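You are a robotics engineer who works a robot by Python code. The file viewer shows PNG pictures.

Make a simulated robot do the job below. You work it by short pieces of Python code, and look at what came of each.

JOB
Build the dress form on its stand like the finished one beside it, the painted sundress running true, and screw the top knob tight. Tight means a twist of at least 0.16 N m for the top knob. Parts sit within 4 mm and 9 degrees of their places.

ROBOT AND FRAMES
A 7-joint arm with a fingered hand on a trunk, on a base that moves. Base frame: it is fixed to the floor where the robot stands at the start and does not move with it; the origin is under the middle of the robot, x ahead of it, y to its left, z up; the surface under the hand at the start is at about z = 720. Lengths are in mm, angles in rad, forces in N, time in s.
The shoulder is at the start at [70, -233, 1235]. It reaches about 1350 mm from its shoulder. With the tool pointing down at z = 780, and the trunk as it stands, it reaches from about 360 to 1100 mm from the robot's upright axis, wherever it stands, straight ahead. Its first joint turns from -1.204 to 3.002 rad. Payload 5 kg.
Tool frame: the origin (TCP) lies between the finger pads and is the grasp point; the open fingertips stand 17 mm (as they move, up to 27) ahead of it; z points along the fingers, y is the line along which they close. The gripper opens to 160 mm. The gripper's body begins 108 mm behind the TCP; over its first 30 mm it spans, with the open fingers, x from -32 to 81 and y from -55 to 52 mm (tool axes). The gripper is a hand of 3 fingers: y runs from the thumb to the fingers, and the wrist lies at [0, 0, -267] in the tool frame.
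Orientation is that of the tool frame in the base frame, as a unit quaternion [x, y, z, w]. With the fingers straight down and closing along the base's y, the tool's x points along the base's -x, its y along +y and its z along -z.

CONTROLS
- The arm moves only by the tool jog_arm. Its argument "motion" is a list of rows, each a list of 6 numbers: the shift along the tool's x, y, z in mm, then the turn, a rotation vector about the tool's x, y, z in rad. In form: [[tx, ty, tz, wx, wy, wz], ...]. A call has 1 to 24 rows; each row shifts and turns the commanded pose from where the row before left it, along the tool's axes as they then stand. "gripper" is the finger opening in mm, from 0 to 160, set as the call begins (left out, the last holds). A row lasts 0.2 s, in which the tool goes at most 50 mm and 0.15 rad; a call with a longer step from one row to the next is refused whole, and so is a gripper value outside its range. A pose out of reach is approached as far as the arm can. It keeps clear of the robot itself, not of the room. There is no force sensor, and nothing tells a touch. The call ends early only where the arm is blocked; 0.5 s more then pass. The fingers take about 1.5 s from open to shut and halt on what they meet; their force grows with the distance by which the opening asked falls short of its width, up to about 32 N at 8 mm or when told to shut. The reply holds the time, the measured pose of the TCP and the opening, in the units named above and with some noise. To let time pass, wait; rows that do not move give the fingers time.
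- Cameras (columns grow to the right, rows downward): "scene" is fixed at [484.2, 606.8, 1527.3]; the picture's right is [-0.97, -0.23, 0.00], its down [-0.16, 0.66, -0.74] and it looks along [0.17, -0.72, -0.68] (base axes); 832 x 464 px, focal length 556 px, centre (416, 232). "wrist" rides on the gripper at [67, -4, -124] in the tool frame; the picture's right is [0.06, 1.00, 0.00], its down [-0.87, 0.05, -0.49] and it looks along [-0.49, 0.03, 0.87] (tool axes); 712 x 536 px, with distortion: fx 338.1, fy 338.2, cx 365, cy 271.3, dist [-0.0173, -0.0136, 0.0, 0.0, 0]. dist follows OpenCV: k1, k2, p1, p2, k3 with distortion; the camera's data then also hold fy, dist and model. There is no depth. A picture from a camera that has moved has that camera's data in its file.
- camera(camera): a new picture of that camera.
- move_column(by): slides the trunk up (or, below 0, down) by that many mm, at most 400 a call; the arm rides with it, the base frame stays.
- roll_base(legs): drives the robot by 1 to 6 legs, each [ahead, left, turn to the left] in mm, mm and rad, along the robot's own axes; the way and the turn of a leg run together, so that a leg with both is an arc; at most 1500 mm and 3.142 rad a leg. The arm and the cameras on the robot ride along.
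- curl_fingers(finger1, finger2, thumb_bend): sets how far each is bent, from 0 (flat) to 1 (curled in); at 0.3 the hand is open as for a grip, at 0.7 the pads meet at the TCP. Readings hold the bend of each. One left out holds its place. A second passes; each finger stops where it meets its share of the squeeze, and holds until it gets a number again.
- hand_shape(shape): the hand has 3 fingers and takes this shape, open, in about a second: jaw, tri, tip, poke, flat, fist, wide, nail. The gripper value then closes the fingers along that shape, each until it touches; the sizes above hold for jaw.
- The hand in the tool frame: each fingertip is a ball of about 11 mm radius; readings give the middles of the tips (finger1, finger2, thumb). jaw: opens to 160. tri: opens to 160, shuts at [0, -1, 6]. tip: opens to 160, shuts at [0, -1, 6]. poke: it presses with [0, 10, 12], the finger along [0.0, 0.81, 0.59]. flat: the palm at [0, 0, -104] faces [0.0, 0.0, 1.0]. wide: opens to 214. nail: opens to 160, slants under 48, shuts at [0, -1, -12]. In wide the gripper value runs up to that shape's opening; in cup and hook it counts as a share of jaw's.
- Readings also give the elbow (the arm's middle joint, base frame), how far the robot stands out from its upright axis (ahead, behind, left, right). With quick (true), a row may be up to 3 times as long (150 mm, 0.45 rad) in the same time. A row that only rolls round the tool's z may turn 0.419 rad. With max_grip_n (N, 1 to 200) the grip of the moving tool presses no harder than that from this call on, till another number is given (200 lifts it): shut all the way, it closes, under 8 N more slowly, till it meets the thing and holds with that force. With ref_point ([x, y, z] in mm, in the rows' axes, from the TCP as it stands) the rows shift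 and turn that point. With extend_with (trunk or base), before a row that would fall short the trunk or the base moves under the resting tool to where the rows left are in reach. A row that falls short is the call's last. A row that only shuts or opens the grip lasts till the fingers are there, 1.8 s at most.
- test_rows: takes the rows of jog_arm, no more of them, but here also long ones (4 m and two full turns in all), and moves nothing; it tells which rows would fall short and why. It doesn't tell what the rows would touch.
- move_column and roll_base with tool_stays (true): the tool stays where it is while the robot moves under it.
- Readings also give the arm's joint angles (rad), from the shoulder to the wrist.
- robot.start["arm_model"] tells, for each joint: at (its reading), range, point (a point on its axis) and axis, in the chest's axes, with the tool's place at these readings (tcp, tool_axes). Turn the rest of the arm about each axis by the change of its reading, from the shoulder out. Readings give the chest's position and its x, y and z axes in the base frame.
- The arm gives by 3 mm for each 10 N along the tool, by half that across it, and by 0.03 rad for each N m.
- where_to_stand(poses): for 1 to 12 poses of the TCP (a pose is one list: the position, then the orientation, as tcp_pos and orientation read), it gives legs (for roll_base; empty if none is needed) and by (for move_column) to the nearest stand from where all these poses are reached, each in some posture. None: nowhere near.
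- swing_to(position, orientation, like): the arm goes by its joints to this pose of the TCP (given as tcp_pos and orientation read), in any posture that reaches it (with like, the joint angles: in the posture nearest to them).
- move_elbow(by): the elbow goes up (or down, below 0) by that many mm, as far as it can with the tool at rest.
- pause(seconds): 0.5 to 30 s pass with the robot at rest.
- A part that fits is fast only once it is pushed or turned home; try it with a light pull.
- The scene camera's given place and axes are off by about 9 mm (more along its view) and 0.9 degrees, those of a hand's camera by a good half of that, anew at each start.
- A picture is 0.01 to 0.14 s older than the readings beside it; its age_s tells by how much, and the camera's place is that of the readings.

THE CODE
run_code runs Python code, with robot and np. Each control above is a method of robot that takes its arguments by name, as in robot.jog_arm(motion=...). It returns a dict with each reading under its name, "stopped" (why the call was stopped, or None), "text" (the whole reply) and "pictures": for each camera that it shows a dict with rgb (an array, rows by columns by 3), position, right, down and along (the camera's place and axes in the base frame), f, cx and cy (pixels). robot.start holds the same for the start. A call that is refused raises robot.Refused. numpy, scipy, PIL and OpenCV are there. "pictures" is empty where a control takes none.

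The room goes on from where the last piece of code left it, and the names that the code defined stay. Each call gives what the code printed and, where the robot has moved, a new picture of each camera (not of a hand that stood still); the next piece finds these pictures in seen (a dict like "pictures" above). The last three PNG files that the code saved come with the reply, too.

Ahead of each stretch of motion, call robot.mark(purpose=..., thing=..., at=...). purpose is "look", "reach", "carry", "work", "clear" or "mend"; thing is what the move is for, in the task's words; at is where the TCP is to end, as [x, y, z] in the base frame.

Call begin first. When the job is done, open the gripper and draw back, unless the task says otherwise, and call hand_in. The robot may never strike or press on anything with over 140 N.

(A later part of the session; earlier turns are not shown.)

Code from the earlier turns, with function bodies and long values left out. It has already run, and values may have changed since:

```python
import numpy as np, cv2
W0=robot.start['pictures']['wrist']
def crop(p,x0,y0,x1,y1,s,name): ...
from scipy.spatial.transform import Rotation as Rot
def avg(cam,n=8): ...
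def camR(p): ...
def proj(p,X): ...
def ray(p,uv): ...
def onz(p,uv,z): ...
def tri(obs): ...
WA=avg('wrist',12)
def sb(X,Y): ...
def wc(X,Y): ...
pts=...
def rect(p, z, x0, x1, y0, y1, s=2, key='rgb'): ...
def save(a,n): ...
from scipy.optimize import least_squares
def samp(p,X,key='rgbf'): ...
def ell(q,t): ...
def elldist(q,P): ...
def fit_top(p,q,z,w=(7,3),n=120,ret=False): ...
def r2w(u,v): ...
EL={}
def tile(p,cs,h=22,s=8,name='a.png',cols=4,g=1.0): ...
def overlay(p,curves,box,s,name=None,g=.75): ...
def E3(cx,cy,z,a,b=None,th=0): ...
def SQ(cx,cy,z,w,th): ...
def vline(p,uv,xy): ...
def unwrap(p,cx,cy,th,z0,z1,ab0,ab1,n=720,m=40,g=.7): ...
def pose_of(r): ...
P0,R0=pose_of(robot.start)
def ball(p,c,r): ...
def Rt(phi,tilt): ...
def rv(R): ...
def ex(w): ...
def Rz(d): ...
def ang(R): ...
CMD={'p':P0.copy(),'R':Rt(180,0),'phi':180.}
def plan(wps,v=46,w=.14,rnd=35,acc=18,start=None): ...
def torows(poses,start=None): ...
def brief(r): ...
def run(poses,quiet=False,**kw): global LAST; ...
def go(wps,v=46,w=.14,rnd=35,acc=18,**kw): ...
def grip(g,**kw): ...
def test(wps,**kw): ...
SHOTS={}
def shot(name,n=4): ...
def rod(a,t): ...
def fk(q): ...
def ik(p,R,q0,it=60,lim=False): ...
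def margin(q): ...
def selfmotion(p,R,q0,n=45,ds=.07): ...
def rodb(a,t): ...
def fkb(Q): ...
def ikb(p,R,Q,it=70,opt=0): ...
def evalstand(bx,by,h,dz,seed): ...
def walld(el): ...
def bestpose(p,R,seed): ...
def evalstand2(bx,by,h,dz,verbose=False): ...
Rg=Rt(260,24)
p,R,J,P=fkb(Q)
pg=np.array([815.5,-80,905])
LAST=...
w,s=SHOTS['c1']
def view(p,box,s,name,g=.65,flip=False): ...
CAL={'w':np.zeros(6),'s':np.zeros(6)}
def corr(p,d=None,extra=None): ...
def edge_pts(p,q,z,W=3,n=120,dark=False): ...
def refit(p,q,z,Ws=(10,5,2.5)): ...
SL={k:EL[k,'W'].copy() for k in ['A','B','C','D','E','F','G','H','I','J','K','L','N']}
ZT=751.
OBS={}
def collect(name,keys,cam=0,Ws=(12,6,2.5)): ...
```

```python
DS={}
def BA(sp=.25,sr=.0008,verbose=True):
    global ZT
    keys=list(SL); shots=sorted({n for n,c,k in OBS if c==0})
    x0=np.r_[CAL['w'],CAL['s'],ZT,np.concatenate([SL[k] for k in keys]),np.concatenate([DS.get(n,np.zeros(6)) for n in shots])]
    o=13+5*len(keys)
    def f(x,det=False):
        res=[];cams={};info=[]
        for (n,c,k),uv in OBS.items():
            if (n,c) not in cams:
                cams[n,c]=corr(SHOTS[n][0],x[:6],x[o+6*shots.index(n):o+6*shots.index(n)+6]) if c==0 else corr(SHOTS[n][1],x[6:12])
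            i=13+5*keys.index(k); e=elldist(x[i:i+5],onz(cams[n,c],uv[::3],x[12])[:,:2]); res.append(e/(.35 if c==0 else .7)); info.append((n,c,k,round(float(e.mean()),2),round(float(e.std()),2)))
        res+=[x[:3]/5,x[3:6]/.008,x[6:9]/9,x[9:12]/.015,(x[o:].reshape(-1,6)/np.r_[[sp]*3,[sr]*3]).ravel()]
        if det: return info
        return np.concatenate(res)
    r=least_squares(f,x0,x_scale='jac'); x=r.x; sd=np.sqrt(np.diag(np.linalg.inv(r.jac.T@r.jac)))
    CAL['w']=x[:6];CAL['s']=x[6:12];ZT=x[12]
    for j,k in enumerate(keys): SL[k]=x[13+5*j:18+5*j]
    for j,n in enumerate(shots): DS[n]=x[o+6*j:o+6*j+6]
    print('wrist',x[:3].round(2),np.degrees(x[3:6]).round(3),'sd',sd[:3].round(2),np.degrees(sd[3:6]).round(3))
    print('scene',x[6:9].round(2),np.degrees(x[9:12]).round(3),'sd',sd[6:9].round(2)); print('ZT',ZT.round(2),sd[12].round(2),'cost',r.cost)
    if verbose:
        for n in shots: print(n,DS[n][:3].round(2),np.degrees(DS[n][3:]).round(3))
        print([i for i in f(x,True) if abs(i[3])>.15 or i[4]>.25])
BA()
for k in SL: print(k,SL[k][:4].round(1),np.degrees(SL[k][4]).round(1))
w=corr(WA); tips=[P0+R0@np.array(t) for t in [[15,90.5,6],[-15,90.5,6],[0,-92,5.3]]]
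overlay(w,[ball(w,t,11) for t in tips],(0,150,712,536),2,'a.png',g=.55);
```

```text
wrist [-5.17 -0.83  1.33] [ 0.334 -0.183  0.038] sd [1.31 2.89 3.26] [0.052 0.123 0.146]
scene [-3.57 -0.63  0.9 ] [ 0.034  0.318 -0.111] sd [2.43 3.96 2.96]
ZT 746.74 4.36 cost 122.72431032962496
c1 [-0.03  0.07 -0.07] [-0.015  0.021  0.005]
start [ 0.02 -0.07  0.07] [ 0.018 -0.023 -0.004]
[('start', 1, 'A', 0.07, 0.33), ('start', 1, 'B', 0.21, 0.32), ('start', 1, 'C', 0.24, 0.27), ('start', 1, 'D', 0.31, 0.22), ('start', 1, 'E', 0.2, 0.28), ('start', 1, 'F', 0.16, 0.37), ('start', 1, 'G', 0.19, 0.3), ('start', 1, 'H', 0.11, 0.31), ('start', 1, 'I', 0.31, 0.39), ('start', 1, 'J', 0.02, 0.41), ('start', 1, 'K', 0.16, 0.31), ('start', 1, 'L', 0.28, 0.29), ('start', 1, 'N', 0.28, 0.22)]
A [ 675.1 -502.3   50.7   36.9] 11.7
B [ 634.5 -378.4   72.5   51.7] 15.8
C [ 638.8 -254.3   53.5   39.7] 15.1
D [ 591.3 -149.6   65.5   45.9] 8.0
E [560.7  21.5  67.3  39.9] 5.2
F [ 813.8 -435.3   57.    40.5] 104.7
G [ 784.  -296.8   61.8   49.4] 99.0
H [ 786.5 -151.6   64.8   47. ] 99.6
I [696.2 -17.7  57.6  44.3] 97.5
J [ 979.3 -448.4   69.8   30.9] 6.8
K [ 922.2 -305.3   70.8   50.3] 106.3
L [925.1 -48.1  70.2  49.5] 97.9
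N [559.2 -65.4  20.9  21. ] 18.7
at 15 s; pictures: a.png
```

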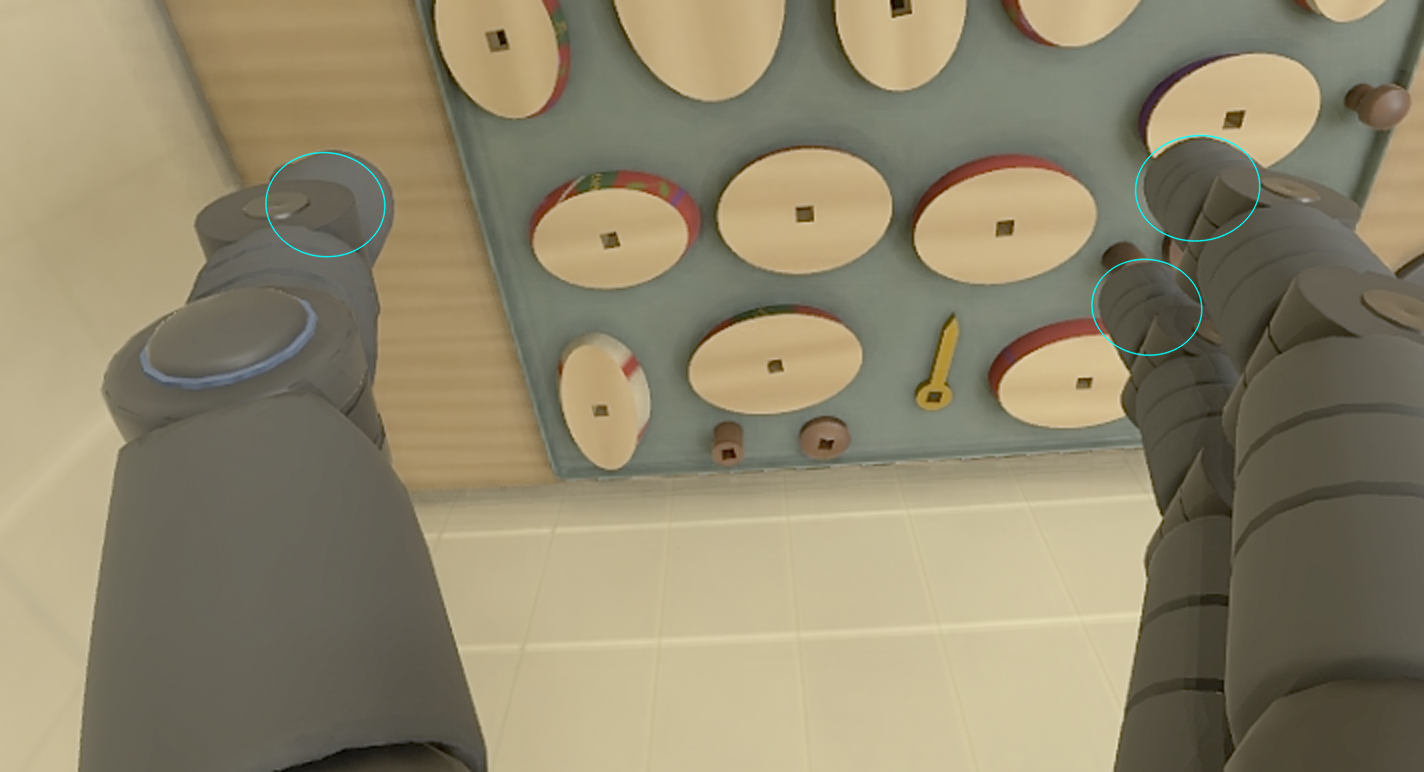

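```python
def BA(sp=.25,sr=.0008,verbose=True,prior=([-6.7,-0.8,1.3],[.6,.8,.8])):
    global ZT
    keys=list(SL); shots=sorted({n for n,c,k in OBS if c==0})
    x0=np.r_[CAL['w'],CAL['s'],ZT,np.concatenate([SL[k] for k in keys]),np.concatenate([DS.get(n,np.zeros(6)) for n in shots]),0,0]
    o=13+5*len(keys)
    def f(x,det=False):
        res=[];cams={};info=[]
        for (n,c,k),uv in OBS.items():
            if (n,c) not in cams:
                cams[n,c]=corr(SHOTS[n][0],x[:6],x[o+6*shots.index(n):o+6*shots.index(n)+6]) if c==0 else corr(SHOTS[n][1],x[6:12])
            i=13+5*keys.index(k); P=onz(cams[n,c],uv[::3],x[12]); mmpx=np.linalg.norm(P[0]-cams[n,c]['position'])/cams[n,c]['f']
            e=elldist(x[i:i+5],P[:,:2])-x[-2+c]*mmpx; res.append(e/(.35*mmpx)); info.append((n,c,k,round(float(e.mean()),2),round(float(e.std()),2)))
        res+=[(x[:3]-prior[0])/prior[1],x[3:6]/.008,x[6:9]/9,x[9:12]/.015,(x[o:-2].reshape(-1,6)/np.r_[[sp]*3,[sr]*3]).ravel(),x[-2:]/.15]
        if det: return info
        return np.concatenate(res)
    r=least_squares(f,x0,x_scale='jac'); x=r.x; sd=np.sqrt(np.diag(np.linalg.inv(r.jac.T@r.jac)))
    CAL['w']=x[:6];CAL['s']=x[6:12];ZT=x[12]
    for j,k in enumerate(keys): SL[k]=x[13+5*j:18+5*j]
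    for j,n in enumerate(shots): DS[n]=x[o+6*j:o+6*j+6]
    print('wrist',x[:3].round(2),np.degrees(x[3:6]).round(3),'sd',sd[:3].round(2),np.degrees(sd[3:6]).round(3))
    print('scene',x[6:9].round(2),np.degrees(x[9:12]).round(3),'sd',sd[6:9].round(2)); print('ZT',ZT.round(2),sd[12].round(2),'cost',r.cost,'bias',x[-2:])
    if verbose:
        for n in shots: print(n,DS[n][:3].round(2),np.degrees(DS[n][3:]).round(3))
        print([i for i in f(x,True) if abs(i[3])>.2 or i[4]>.45])
BA()
for k in SL: print(k,SL[k][:4].round(1),np.degrees(SL[k][4]).round(1))
def W(n): return corr(SHOTS[n][0])
def S(n): return corr(SHOTS[n][1])
def c1(X,Y): return (220+(1475-X+.5)/3-.5,30+(749-Y+.5)/3-.5)
print('sp2',tri([(W('c1'),c1(986,428)),(S('start'),sb(461,599))]))
print('P',tri([(W('c1'),c1(883,203)),(S('start'),sb(447,790))]))
print('M',tri([(W('c1'),c1(1258,105)),(S('start'),sb(134,763))]))
for k in ['sp1','cap','ptr','ptip']: print(k,tri([(S('start'),sb(*pts[k][0])),(W('start'),wc(*pts[k][1]))]))
def rectv(p,c,h=20,s=12,g=.6):
    a=rect(p,c[2],c[0]-h,c[0]+h,c[1]-h,c[1]+h,s,'rgbf'); n=int(2*h*s); return (255*(np.clip(a[:n,:n],0,255)/255)**g).astype(np.uint8).copy()
X=tri([(W('c1'),c1(986,428)),(S('start'),sb(461,599))])[0]
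save(np.hstack([rectv(W('c1'),X),rectv(S('start'),X)]),'a.png')
```

```text
wrist [-6.47 -0.8   1.19] [ 0.34  -0.151  0.066] sd [0.49 0.71 0.71] [0.056 0.098 0.11 ]
scene [-4.4  -0.82 -3.03] [ 0.006  0.341 -0.104] sd [1.89 1.05 1.84]
ZT 745.78 1.15 cost 65.73371617277431 bias [-0.024  0.12 ]
c1 [ 0.03 -0.04  0.01] [0.001 0.005 0.004]
start [ 0.01  0.04 -0.02] [ 0.002 -0.007 -0.004]
[]
A [ 675.5 -503.6   50.8   36.9] 11.7
B [ 634.8 -379.3   72.7   51.8] 15.8
C [ 639.2 -254.8   53.7   39.9] 15.1
D [ 591.5 -149.7   65.8   46.1] 8.0
E [560.9  22.1  67.5  40.1] 5.2
F [ 814.6 -436.4   57.2   40.6] 104.7
G [ 784.8 -297.5   62.    49.5] 99.0
H [ 787.4 -151.8   65.    47.1] 99.5
I [696.8 -17.3  57.9  44.5] 97.5
J [ 980.6 -449.5   70.    31. ] 6.7
K [ 923.5 -306.    71.1   50.4] 106.3
L [926.6 -48.   70.4  49.7] 97.9
N [559.2 -65.2  20.9  21.1] 20.6
sp2 (array([816.608, -46.364, 752.451]), [array([ 0.2, -0.1]), array([-0.1, -0. ])])
P (array([789.543,  49.694, 735.962]), [array([ 0.1, -0. ]), array([-0.1, -0. ])])
M (array([925.902,  75.075, 745.828]), [array([ 0.1, -0.1]), array([-0.1, -0. ])])
sp1 (array([1017.105, -338.547,  751.813]), [array([0.2, 0.3]), array([-0.1,  0.5])])
cap (array([1014.904, -250.865,  738.284]), [array([0.2, 0.2]), array([-0.1,  0.4])])
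ptr (array([ 958.215, -164.156,  734.261]), [array([-0., -0.]), array([ 0., -0.])])
ptip (array([ 873.808, -164.555,  730.046]), [array([0.1, 0.1]), array([-0. ,  0.2])])
at 15 s; pictures: a.png
```

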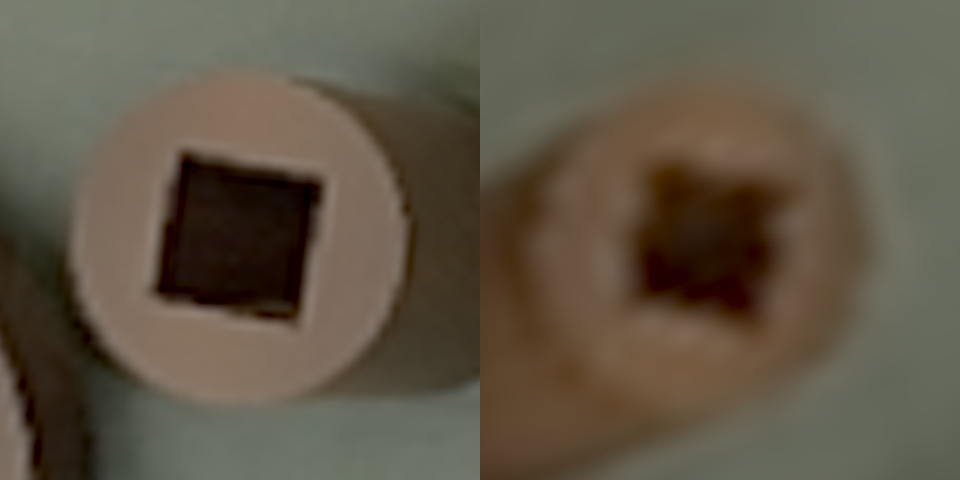

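```python
ZF=726.
sp2=np.array([816.6,-46.4,752.4])
Rg=Rt(259,22)
def tcp_for(point,R,local): return np.array(point,float)-R@np.array(local,float)
pre=tcp_for([sp2[0],sp2[1],ZF+19+48],Rg,[0,2,13])
robot.mark(purpose='reach',thing='first spacer',at=tcp_for([sp2[0],sp2[1],ZF+19],Rg,[0,2,13]).tolist())
r=go([(pre,Rg)],v=18,acc=9,gripper=44)
shot('c2');
```

```text
t 17.2 tcp [817.8 -52.2 803.9] ang [259.27  21.94   0.1 ] | err [ 0.2 -0.6 -1.2] [-0.04  0.11  0.27] w 53.7 stop None
   tips [[14.6, 33.7, 4.9], [-14.6, 34.3, 5.4], [-0.7, -42.0, 5.0]] q [1.714, 0.815, -1.984, 1.703, -0.909, 0.23, -0.456] elbow [480.3, -446.4, 1277.6] out [903.0, 280.0, 280.0, 721.0]
at 17 s; pictures: scene, wrist
```

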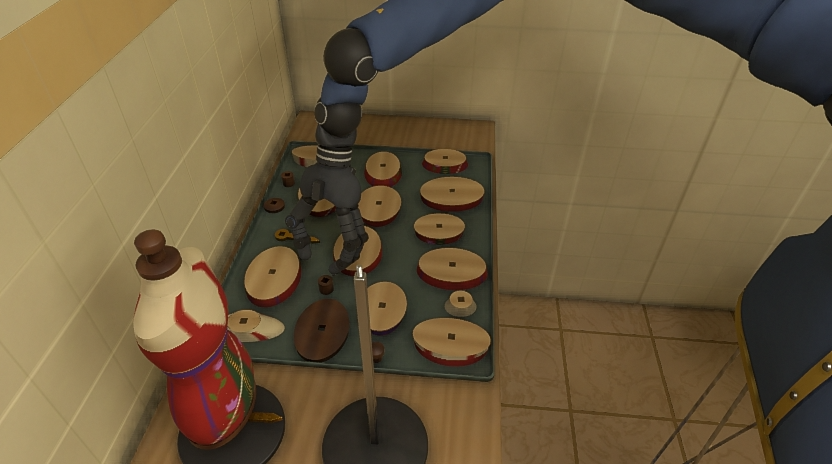

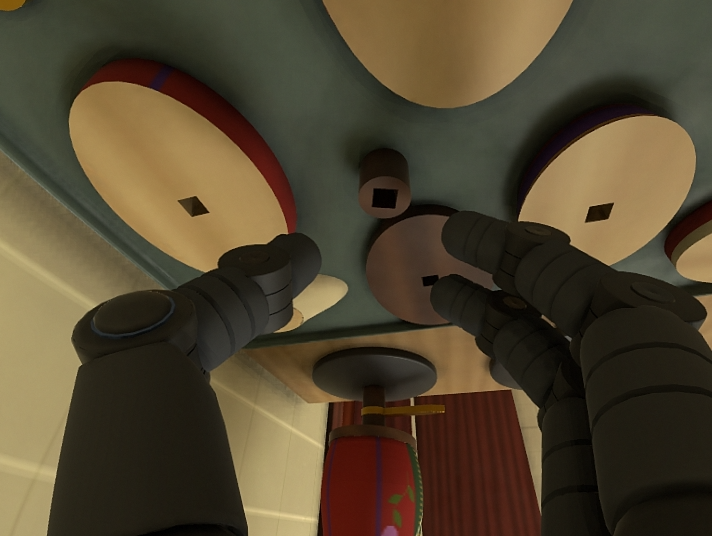

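```python
collect('c2',['L','I','H'],0,(4,2.5)); BA()
w=W('c2'); print(SHOTS['c2'][0]['position'],LAST['pictures']['wrist']['position'],seen['wrist']['position'])
p,R=pose_of(LAST)
tips=[p+R@np.array(t) for t in [[15,33,5.5],[-15,33,5.5],[0,-33,5.3]]]
overlay(w,[ball(w,t,11) for t in tips]+[E3(*sp2,14),SQ(*sp2,12.3,-11),E3(sp2[0],sp2[1],ZF,14)],(240,120,560,340),4,'a.png',g=.55);
ww=corr(seen['wrist'])
overlay(ww,[ball(ww,t,11) for t in tips]+[E3(*sp2,14),SQ(*sp2,12.3,-11),E3(sp2[0],sp2[1],ZF,14)],(240,120,560,340),4,'b.png',g=.55);
print(robot.test_rows(motion=[[0,0,0,0,0,0]])['text'],np.round(tips))
```

```text
c2 0 L 87 [-0.8 -0.4 -0.6 -0.2] 0.2
c2 0 I 81 [ 0.6 -1.4 -0.6 -0.4] 0.1
c2 0 H 44 [ 0.2 -0.6 -0.  -0.1] -0.1
wrist [-6.94 -1.15  1.16] [ 0.328 -0.188  0.117] sd [0.44 0.69 0.71] [0.05  0.093 0.1  ]
scene [-4.74 -0.18 -5.1 ] [ 0.003  0.355 -0.085] sd [1.74 0.96 1.38]
ZT 744.53 0.93 cost 74.59591145288543 bias [0.007 0.14 ]
c1 [ 0.03 -0.23  0.19] [ 0.025  0.023 -0.036]
c2 [-0.05  0.19 -0.14] [-0.027 -0.033  0.069]
start [-0.02  0.   -0.06] [ 0.004  0.008 -0.032]
[]
Traceback (most recent call last):
  File "code26", line 3, in <module>
    w=W('c2'); print(SHOTS['c2'][0]['position'],LAST['pictures']['wrist']['position'],seen['wrist']['position'])
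                                                ~~~~~~~~~~~~~~~~^^^^^^^^^
KeyError: 'wrist'
at 17 s; pictures: none, as the robot has not moved
```

```python
w=W('c2'); print(SHOTS['c2'][0]['position'],seen['wrist']['position'])
p,R=pose_of(LAST)
CW=R0.T@(W0['position']-P0); RW=R0.T@camR(W0)
X=tri([(W('c1'),c1(986,428)),(S('start'),sb(461,599))])[0]; print(X); sp2=X; ZF=ZT-20
tips=[p+R@np.array(t) for t in [[15,33,5.5],[-15,33,5.5],[0,-33,5.3]]]
overlay(w,[ball(w,t,11) for t in tips]+[E3(*sp2,14),SQ(*sp2,12.3,-11),E3(sp2[0],sp2[1],ZF,14)],(240,120,560,340),4,'a.png',g=.55);
ww=corr(seen['wrist'])
overlay(ww,[ball(ww,t,11) for t in tips]+[E3(*sp2,14),SQ(*sp2,12.3,-11),E3(sp2[0],sp2[1],ZF,14)],(240,120,560,340),4,'b.png',g=.55);
print(np.round(tips))
```

```text
[ 801.8 -159.8  894.4] [ 801.8 -159.8  894.4]
[817.126 -46.097 751.383]
[[783. -58. 793.]
 [788. -30. 804.]
 [851. -56. 799.]]
at 17 s; pictures: a.png, b.png
```

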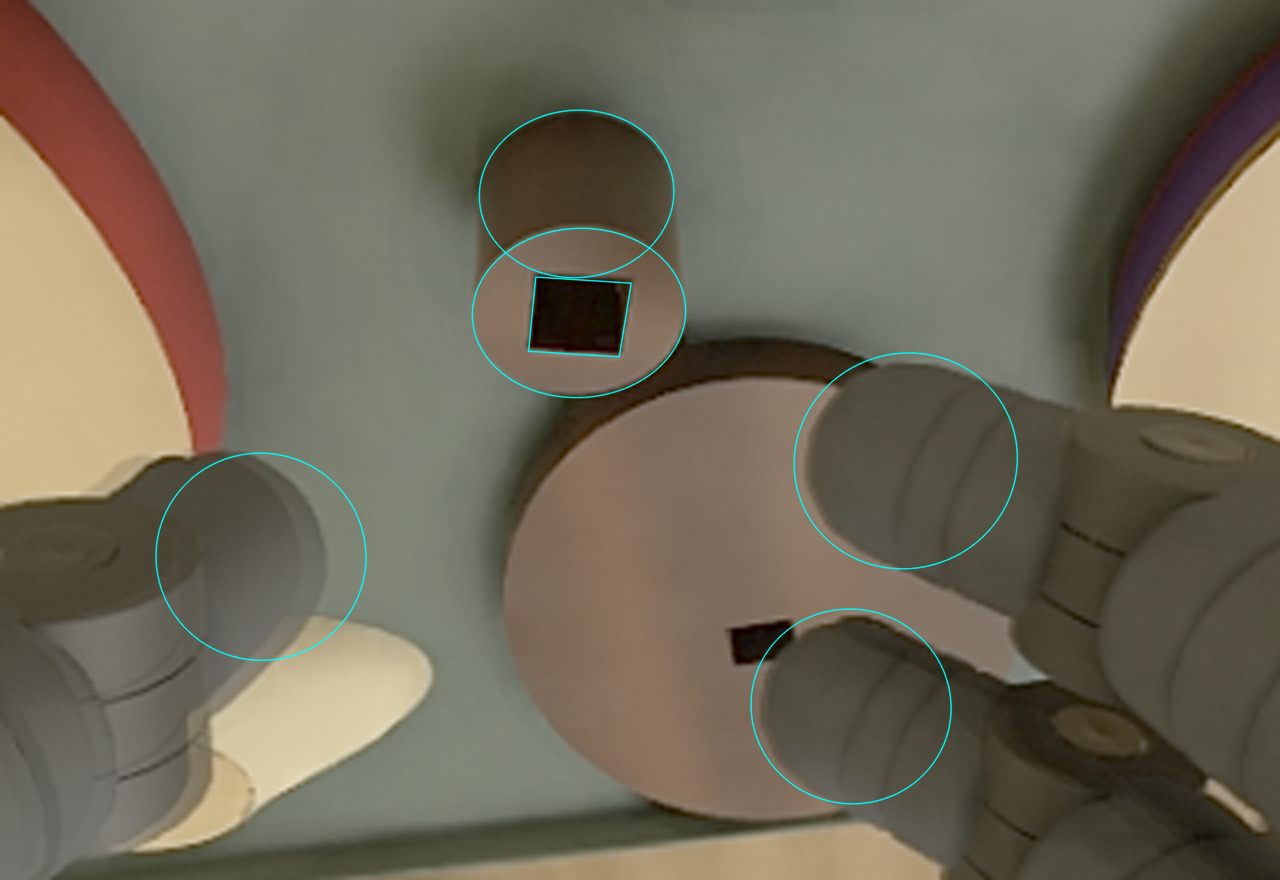

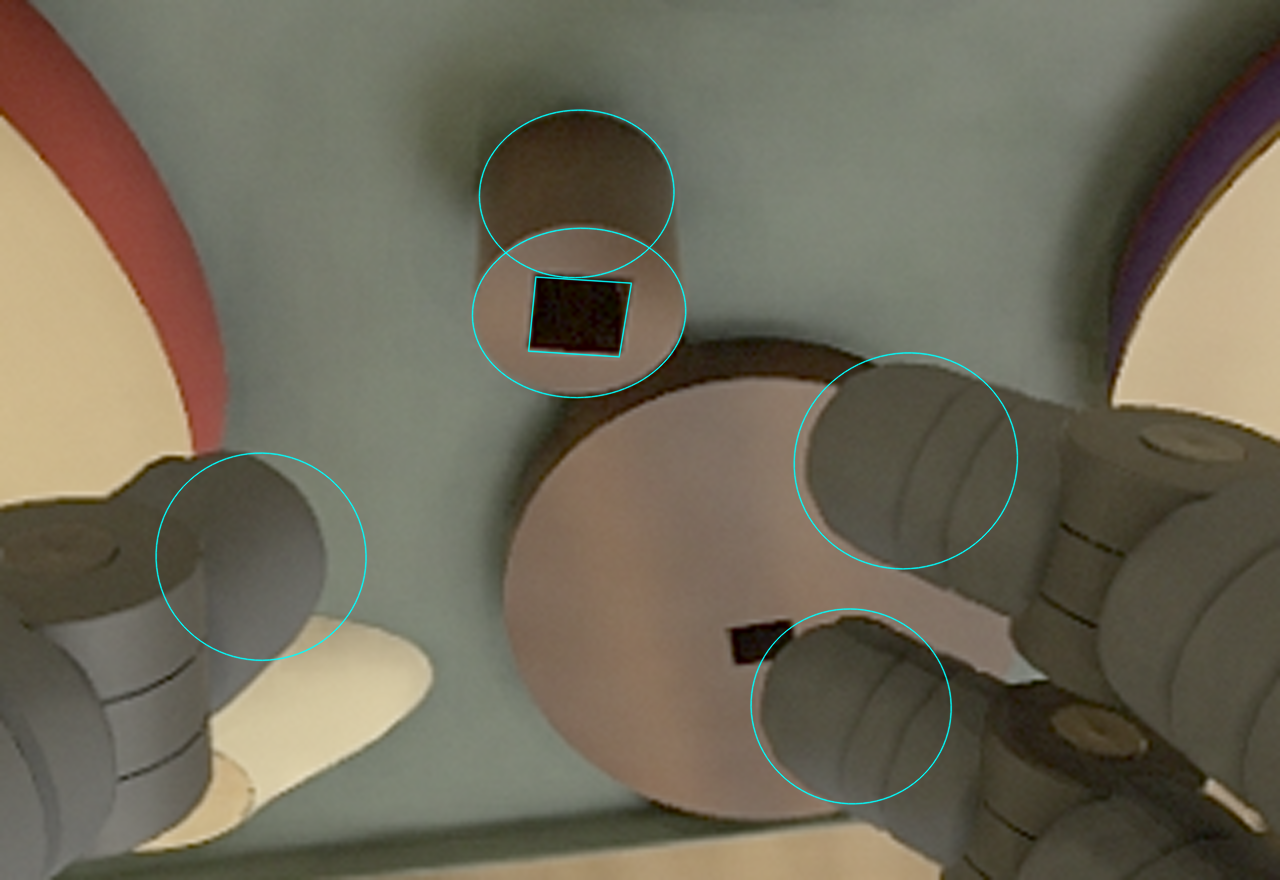

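```python
ZF=725.2
def err():
    p,R=pose_of(LAST); return p-CMD['p']
tg=tcp_for([sp2[0],sp2[1],ZF+18.3],Rg,[0,2,5.5])
r=go([(tg-err()*.7,Rg)],v=18,acc=8)
shot('g1a',2)
r=grip(0,max_grip_n=10)
w,s=shot('g1');
w=W('g1')
overlay(w,[E3(*sp2,14),SQ(*sp2,12.3,-11),E3(sp2[0],sp2[1],ZF,14)],(260,160,520,380),4,'a.png',g=.55);
```

```text
t 18.9 tcp [818.3 -47.9 750.6] ang [259.27  21.94   0.1 ] | err [-0.3  0.2  1.2] [-0.04  0.11  0.27] w 43.5 stop None
   tips [[14.5, 32.2, 6.7], [-14.5, 31.8, 5.9], [0.1, -33.6, 5.6]] q [1.634, 0.792, -1.997, 1.663, -0.85, 0.19, -0.485] elbow [489.1, -435.5, 1251.3] out [900.0, 280.0, 280.0, 712.0]
t 20.6 tcp [818.4 -47.7 750.8] ang [259.27  21.94   0.1 ] | err [-0.2  0.4  1.4] [-0.04  0.11  0.27] w 19.5 stop None
   tips [[14.6, 20.8, 6.0], [-16.1, 20.0, 6.6], [0.3, -20.8, 5.7]] q [1.634, 0.792, -1.997, 1.663, -0.85, 0.19, -0.485] elbow [489.1, -435.5, 1251.3] out [892.0, 280.0, 280.0, 712.0]
at 21 s; pictures: scene, wrist, a.png
```

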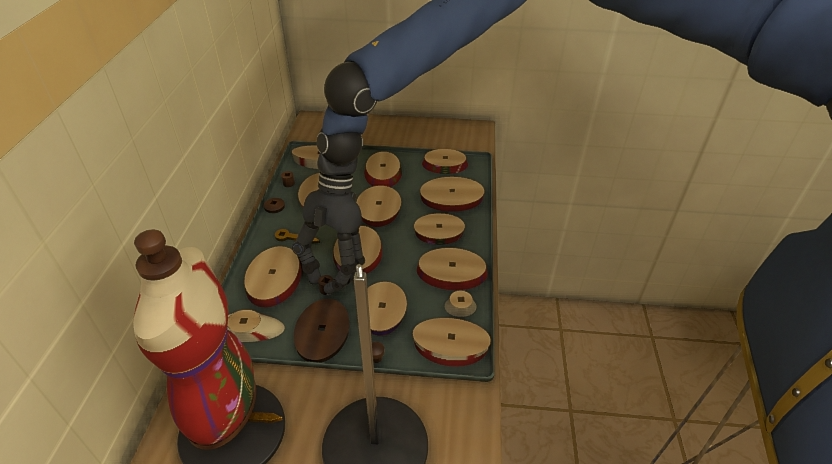

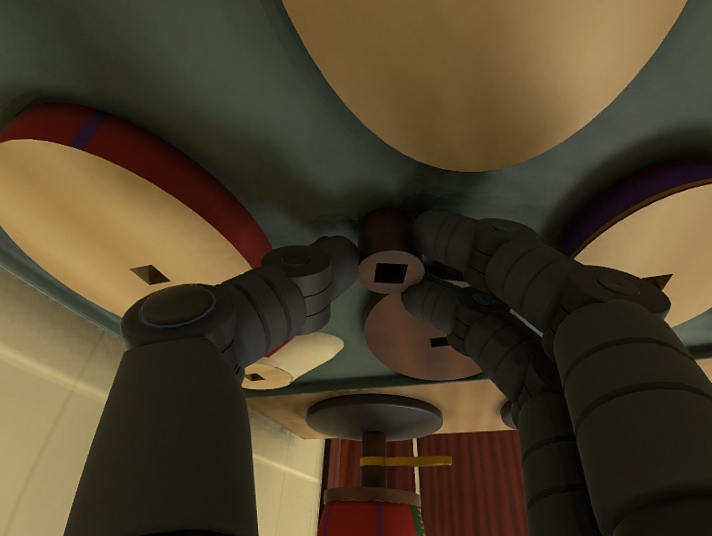

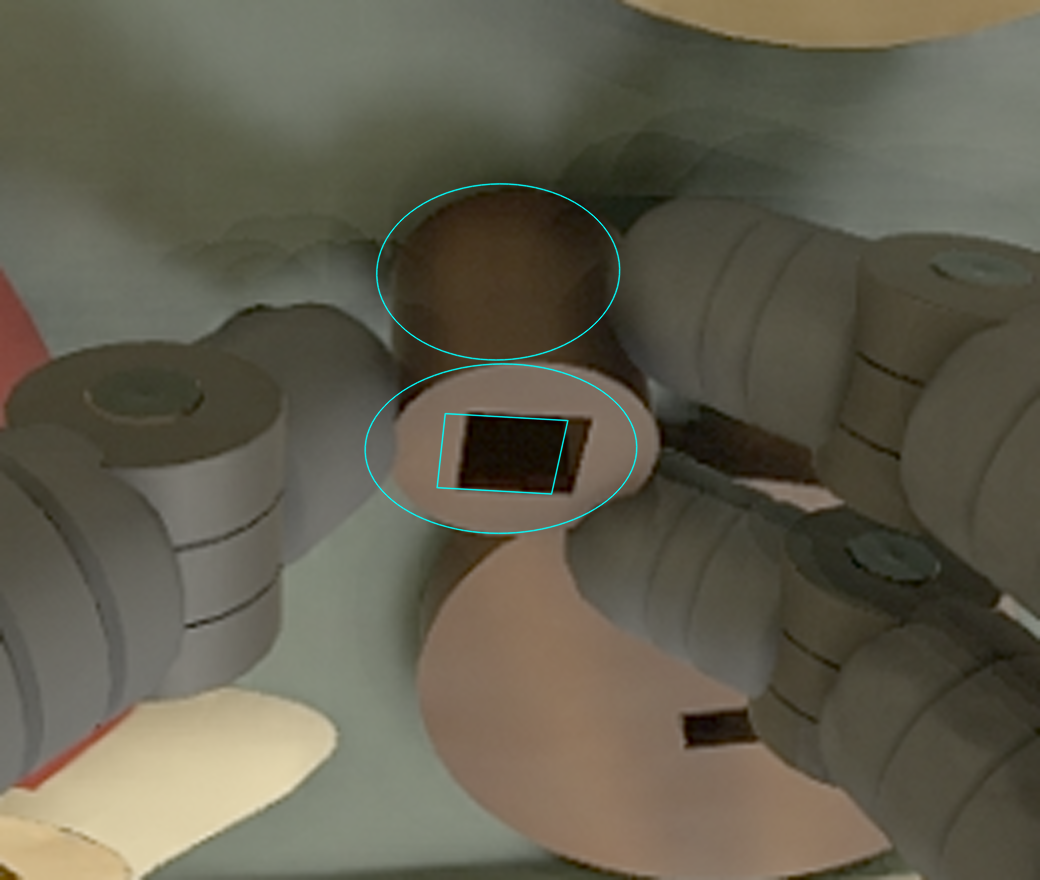

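```python
def rodcurves(x,y,zb,zt,th,wd=11.4,zs=15,rs=3):
    c=[SQ(x,y,zt,wd,th),SQ(x,y,zb,wd,th),E3(x,y,zt+zs,rs),E3(x,y,zb,79)]
    for a,b in zip(SQ(x,y,zt,wd,th)[:4],SQ(x,y,zb,wd,th)[:4]): c.append(np.linspace(a,b,10))
    return c
s=S('start'); w=W('c1')
# axis in the scene picture -> plane ; axis in c1 -> plane
for z in (730,733,736): print(z,onz(s,[(300+373/5-.4,250+950/5)],z).round(1))
view(SHOTS['c1'][0],(460,250,600,470),5,'a.png')
X=vline(s,(360.0,275.4),(636,226)); print(X)
```

```text
730 [[639.2 228.9 730. ]]
733 [[638.6 230.3 733. ]]
736 [[638.1 231.7 736. ]]
[ 638.495  226.977 1092.102]
at 21 s; pictures: a.png
```

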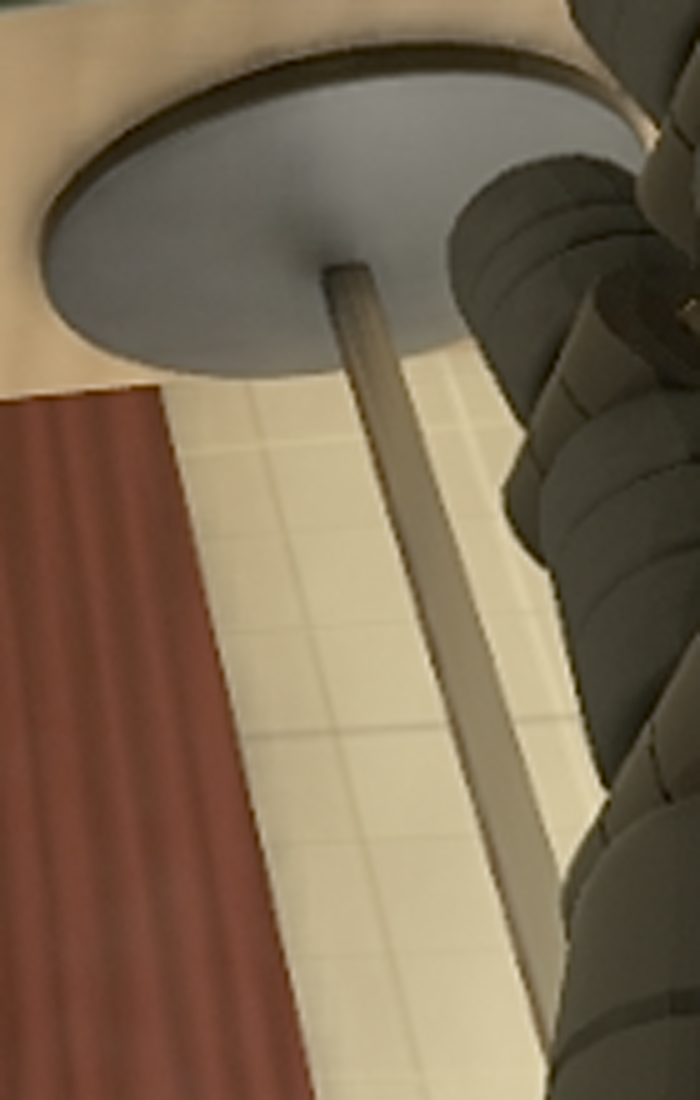

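```python
def rod_edges(p,x,y,zs,Wd=12):
    """silhouette edges of the rod at heights zs -> list of (uvL,uvR)"""
    out=[]; d=np.array([x,y])-p['position'][:2]; d/=np.linalg.norm(d); n=np.array([-d[1],d[0]]); s=np.arange(-Wd,Wd+.01,.1)
    for z in zs:
        cs=[]
        for dz in (-2,-1,0,1,2):
            X=np.c_[np.array([x,y])+s[:,None]*n,np.full(len(s),z+dz)]; cs.append(samp(p,X))
        c=np.mean(cs,0); g=np.linalg.norm(c[8:]-c[:-8],axis=1); sm=s[4:-4]
        e=[]
        for sg in (-1,1):
            m=(sm*sg>4.0); gg=g*m; i=gg.argmax(); lo=max(i-10,0); ww=np.clip(gg[lo:i+11]-.5*gg[i],0,None); e.append(((sm[lo:i+11]*ww).sum()/ww.sum(),gg[i]))
        out.append((z,e[0][0],e[1][0],e[0][1],e[1][1]))
    out=np.array(out); return out,n
for nm,p,zs in (('scene',S('start'),np.arange(780,1085,25)),('c1',W('c1'),np.arange(770,900,20))):
    o,n=rod_edges(p,639.5,225,zs); print(nm,n); print(np.c_[o[:,0],(o[:,1]+o[:,2])/2,o[:,2]-o[:,1],o[:,3:]].round(2))
a=overlay(S('start'),rodcurves(639.5,225,731,1090,9),(310,255,440,464),5)
b=overlay(W('c1'),rodcurves(639.5,225,731,1090,9),(460,250,600,459),5)
save(np.hstack([a,b]),'a.png')
```

```text
scene [0.931 0.365]
[[ 780.      1.04   11.79    6.85   19.51]
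 [ 805.      1.91   12.73    8.61   25.58]
 [ 830.      0.21   14.03   18.31   29.31]
 [ 855.      0.19   13.7    14.21    7.6 ]
 [ 880.      1.42   11.01   12.15   10.59]
 [ 905.      0.73   14.15   40.99   10.61]
 [ 930.      0.62   13.74   46.74   20.35]
 [ 955.      0.67   13.65   29.47   25.64]
 [ 980.      0.56   13.51   33.45   33.68]
 [1005.      0.79   13.85   57.28   24.73]
 [1030.      0.62   13.77   67.     38.72]
 [1055.      0.31   13.48   62.43   27.13]
 [1080.      0.4    14.11   21.52   46.83]]
c1 [-0.927 -0.375]
[[770.    -1.55  13.21  29.13  10.74]
 [790.    -1.3   13.23  91.41  70.53]
 [810.    -1.52  13.13  93.87  72.75]
 [830.    -1.31  13.15  94.56  62.43]
 [850.    -1.35  13.44 117.94  74.78]
 [870.    -1.43  13.27  90.39  79.68]
 [890.    -1.37  13.11  82.5   78.1 ]]
at 21 s; pictures: a.png
```

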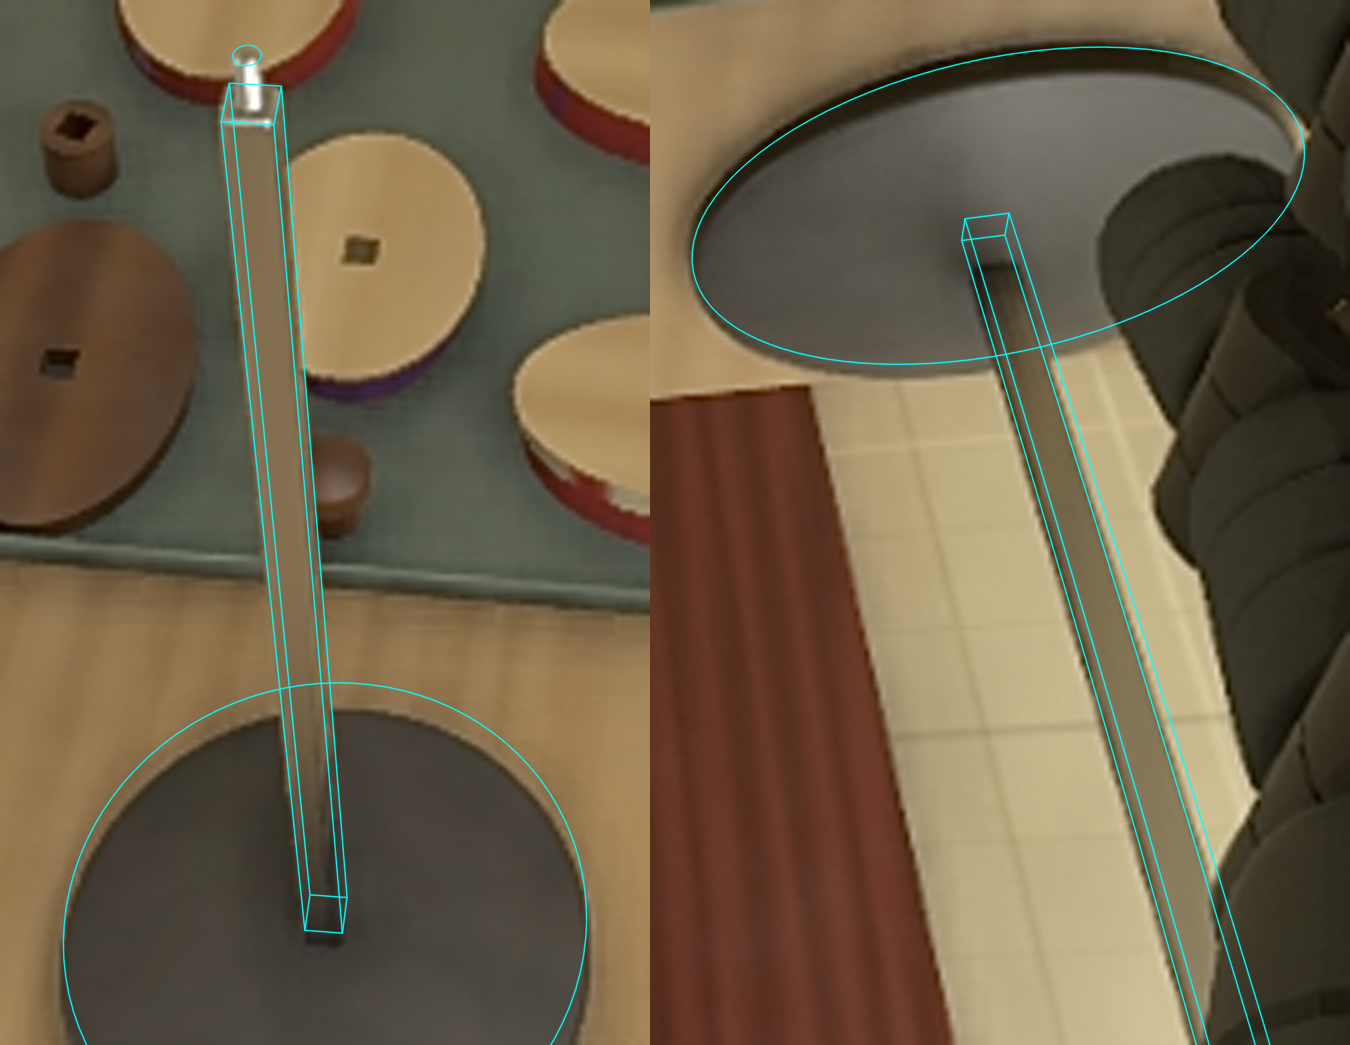

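```python
ROD=np.array([637.5,232.]); RYAW=9.; ZS=1098.
p,R=pose_of(LAST)
loc_bot=R.T@(np.array([sp2[0],sp2[1],ZF])-p)+[0,1.5,0]; print(loc_bot)
Rp=Rt(270+RYAW,22)
hov=tcp_for([*ROD,ZS+15+32],Rp,loc_bot)
wps=[(CMD['p']+[0,0,110],Rg),(hov+[45,-100,5],Rt(275,22)),(hov,Rp)]
robot.mark(purpose='carry',thing='first spacer',at=tcp_for([*ROD,738],Rp,loc_bot).tolist())
t=test(wps,rnd=60)
if not t['would fall short']:
    r=go(wps,rnd=60); shot('h1',6)
```

```text
[ 8.325  3.007 24.248]
15 every row is in reach
fingertips at the last pose, as now bent (base frame): [[622.0, 216.0, 1160.0], [618.0, 244.0, 1171.0], [661.0, 236.0, 1166.0]]
Traceback (most recent call last):
  File "code31", line 10, in <module>
    if not t['would fall short']:
           ~^^^^^^^^^^^^^^^^^^^^
KeyError: 'would fall short'
at 21 s; pictures: scene, wrist
```

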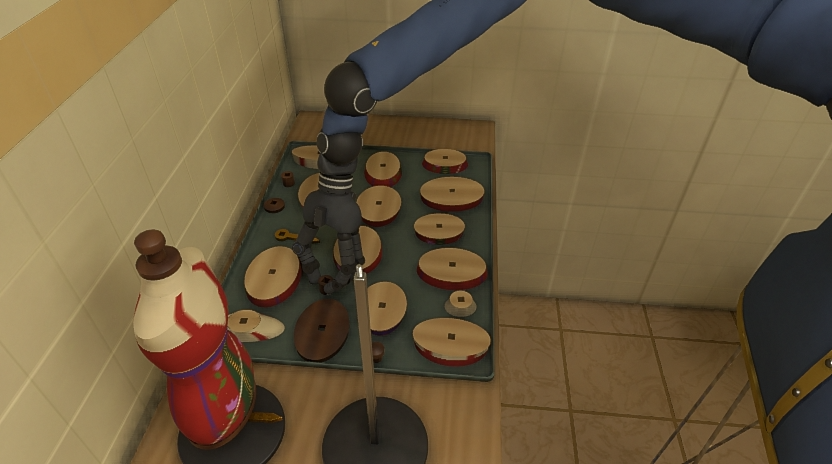

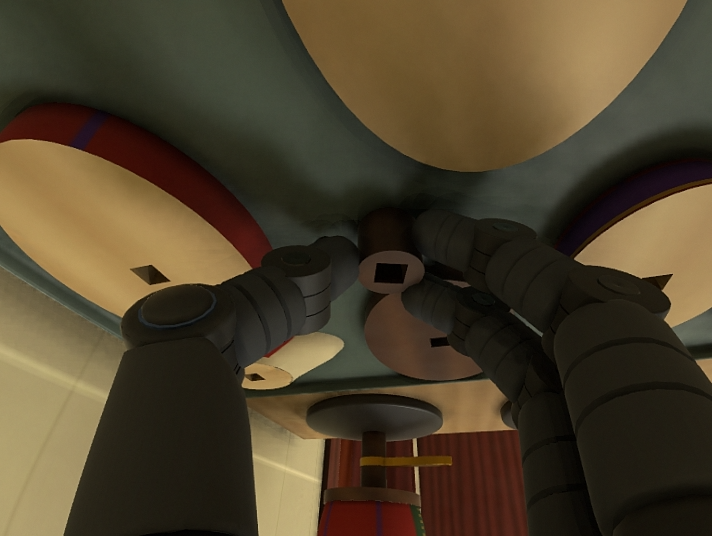

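```python
def ok(t): return 'every row is in reach' in t['text']
r=go(wps,rnd=60); w,s=shot('h1',6)
overlay(W('h1'),rodcurves(*ROD,738,ZS,RYAW),(280,100,500,340),4,'a.png',g=.55);
overlay(S('h1'),rodcurves(*ROD,738,ZS,RYAW),(290,170,420,310),7,'b.png',g=.55);
```

```text
t 24.1 tcp [ 640.1  229.1 1170.3] ang [278.94  22.08   0.07] | err [-0.6 -2.  -0.3] [ 0.07  0.09 -0.06] w 18.8 stop None
   tips [[15.0, 19.3, 6.1], [-15.3, 18.3, 6.0], [0.3, -20.8, 3.4]] q [2.084, 0.531, -1.66, 1.977, -1.126, 0.546, -0.087] elbow [511.3, -314.4, 1486.4] out [720.0, 280.0, 280.0, 568.0]
at 24 s; pictures: scene, wrist, a.png, b.png
```

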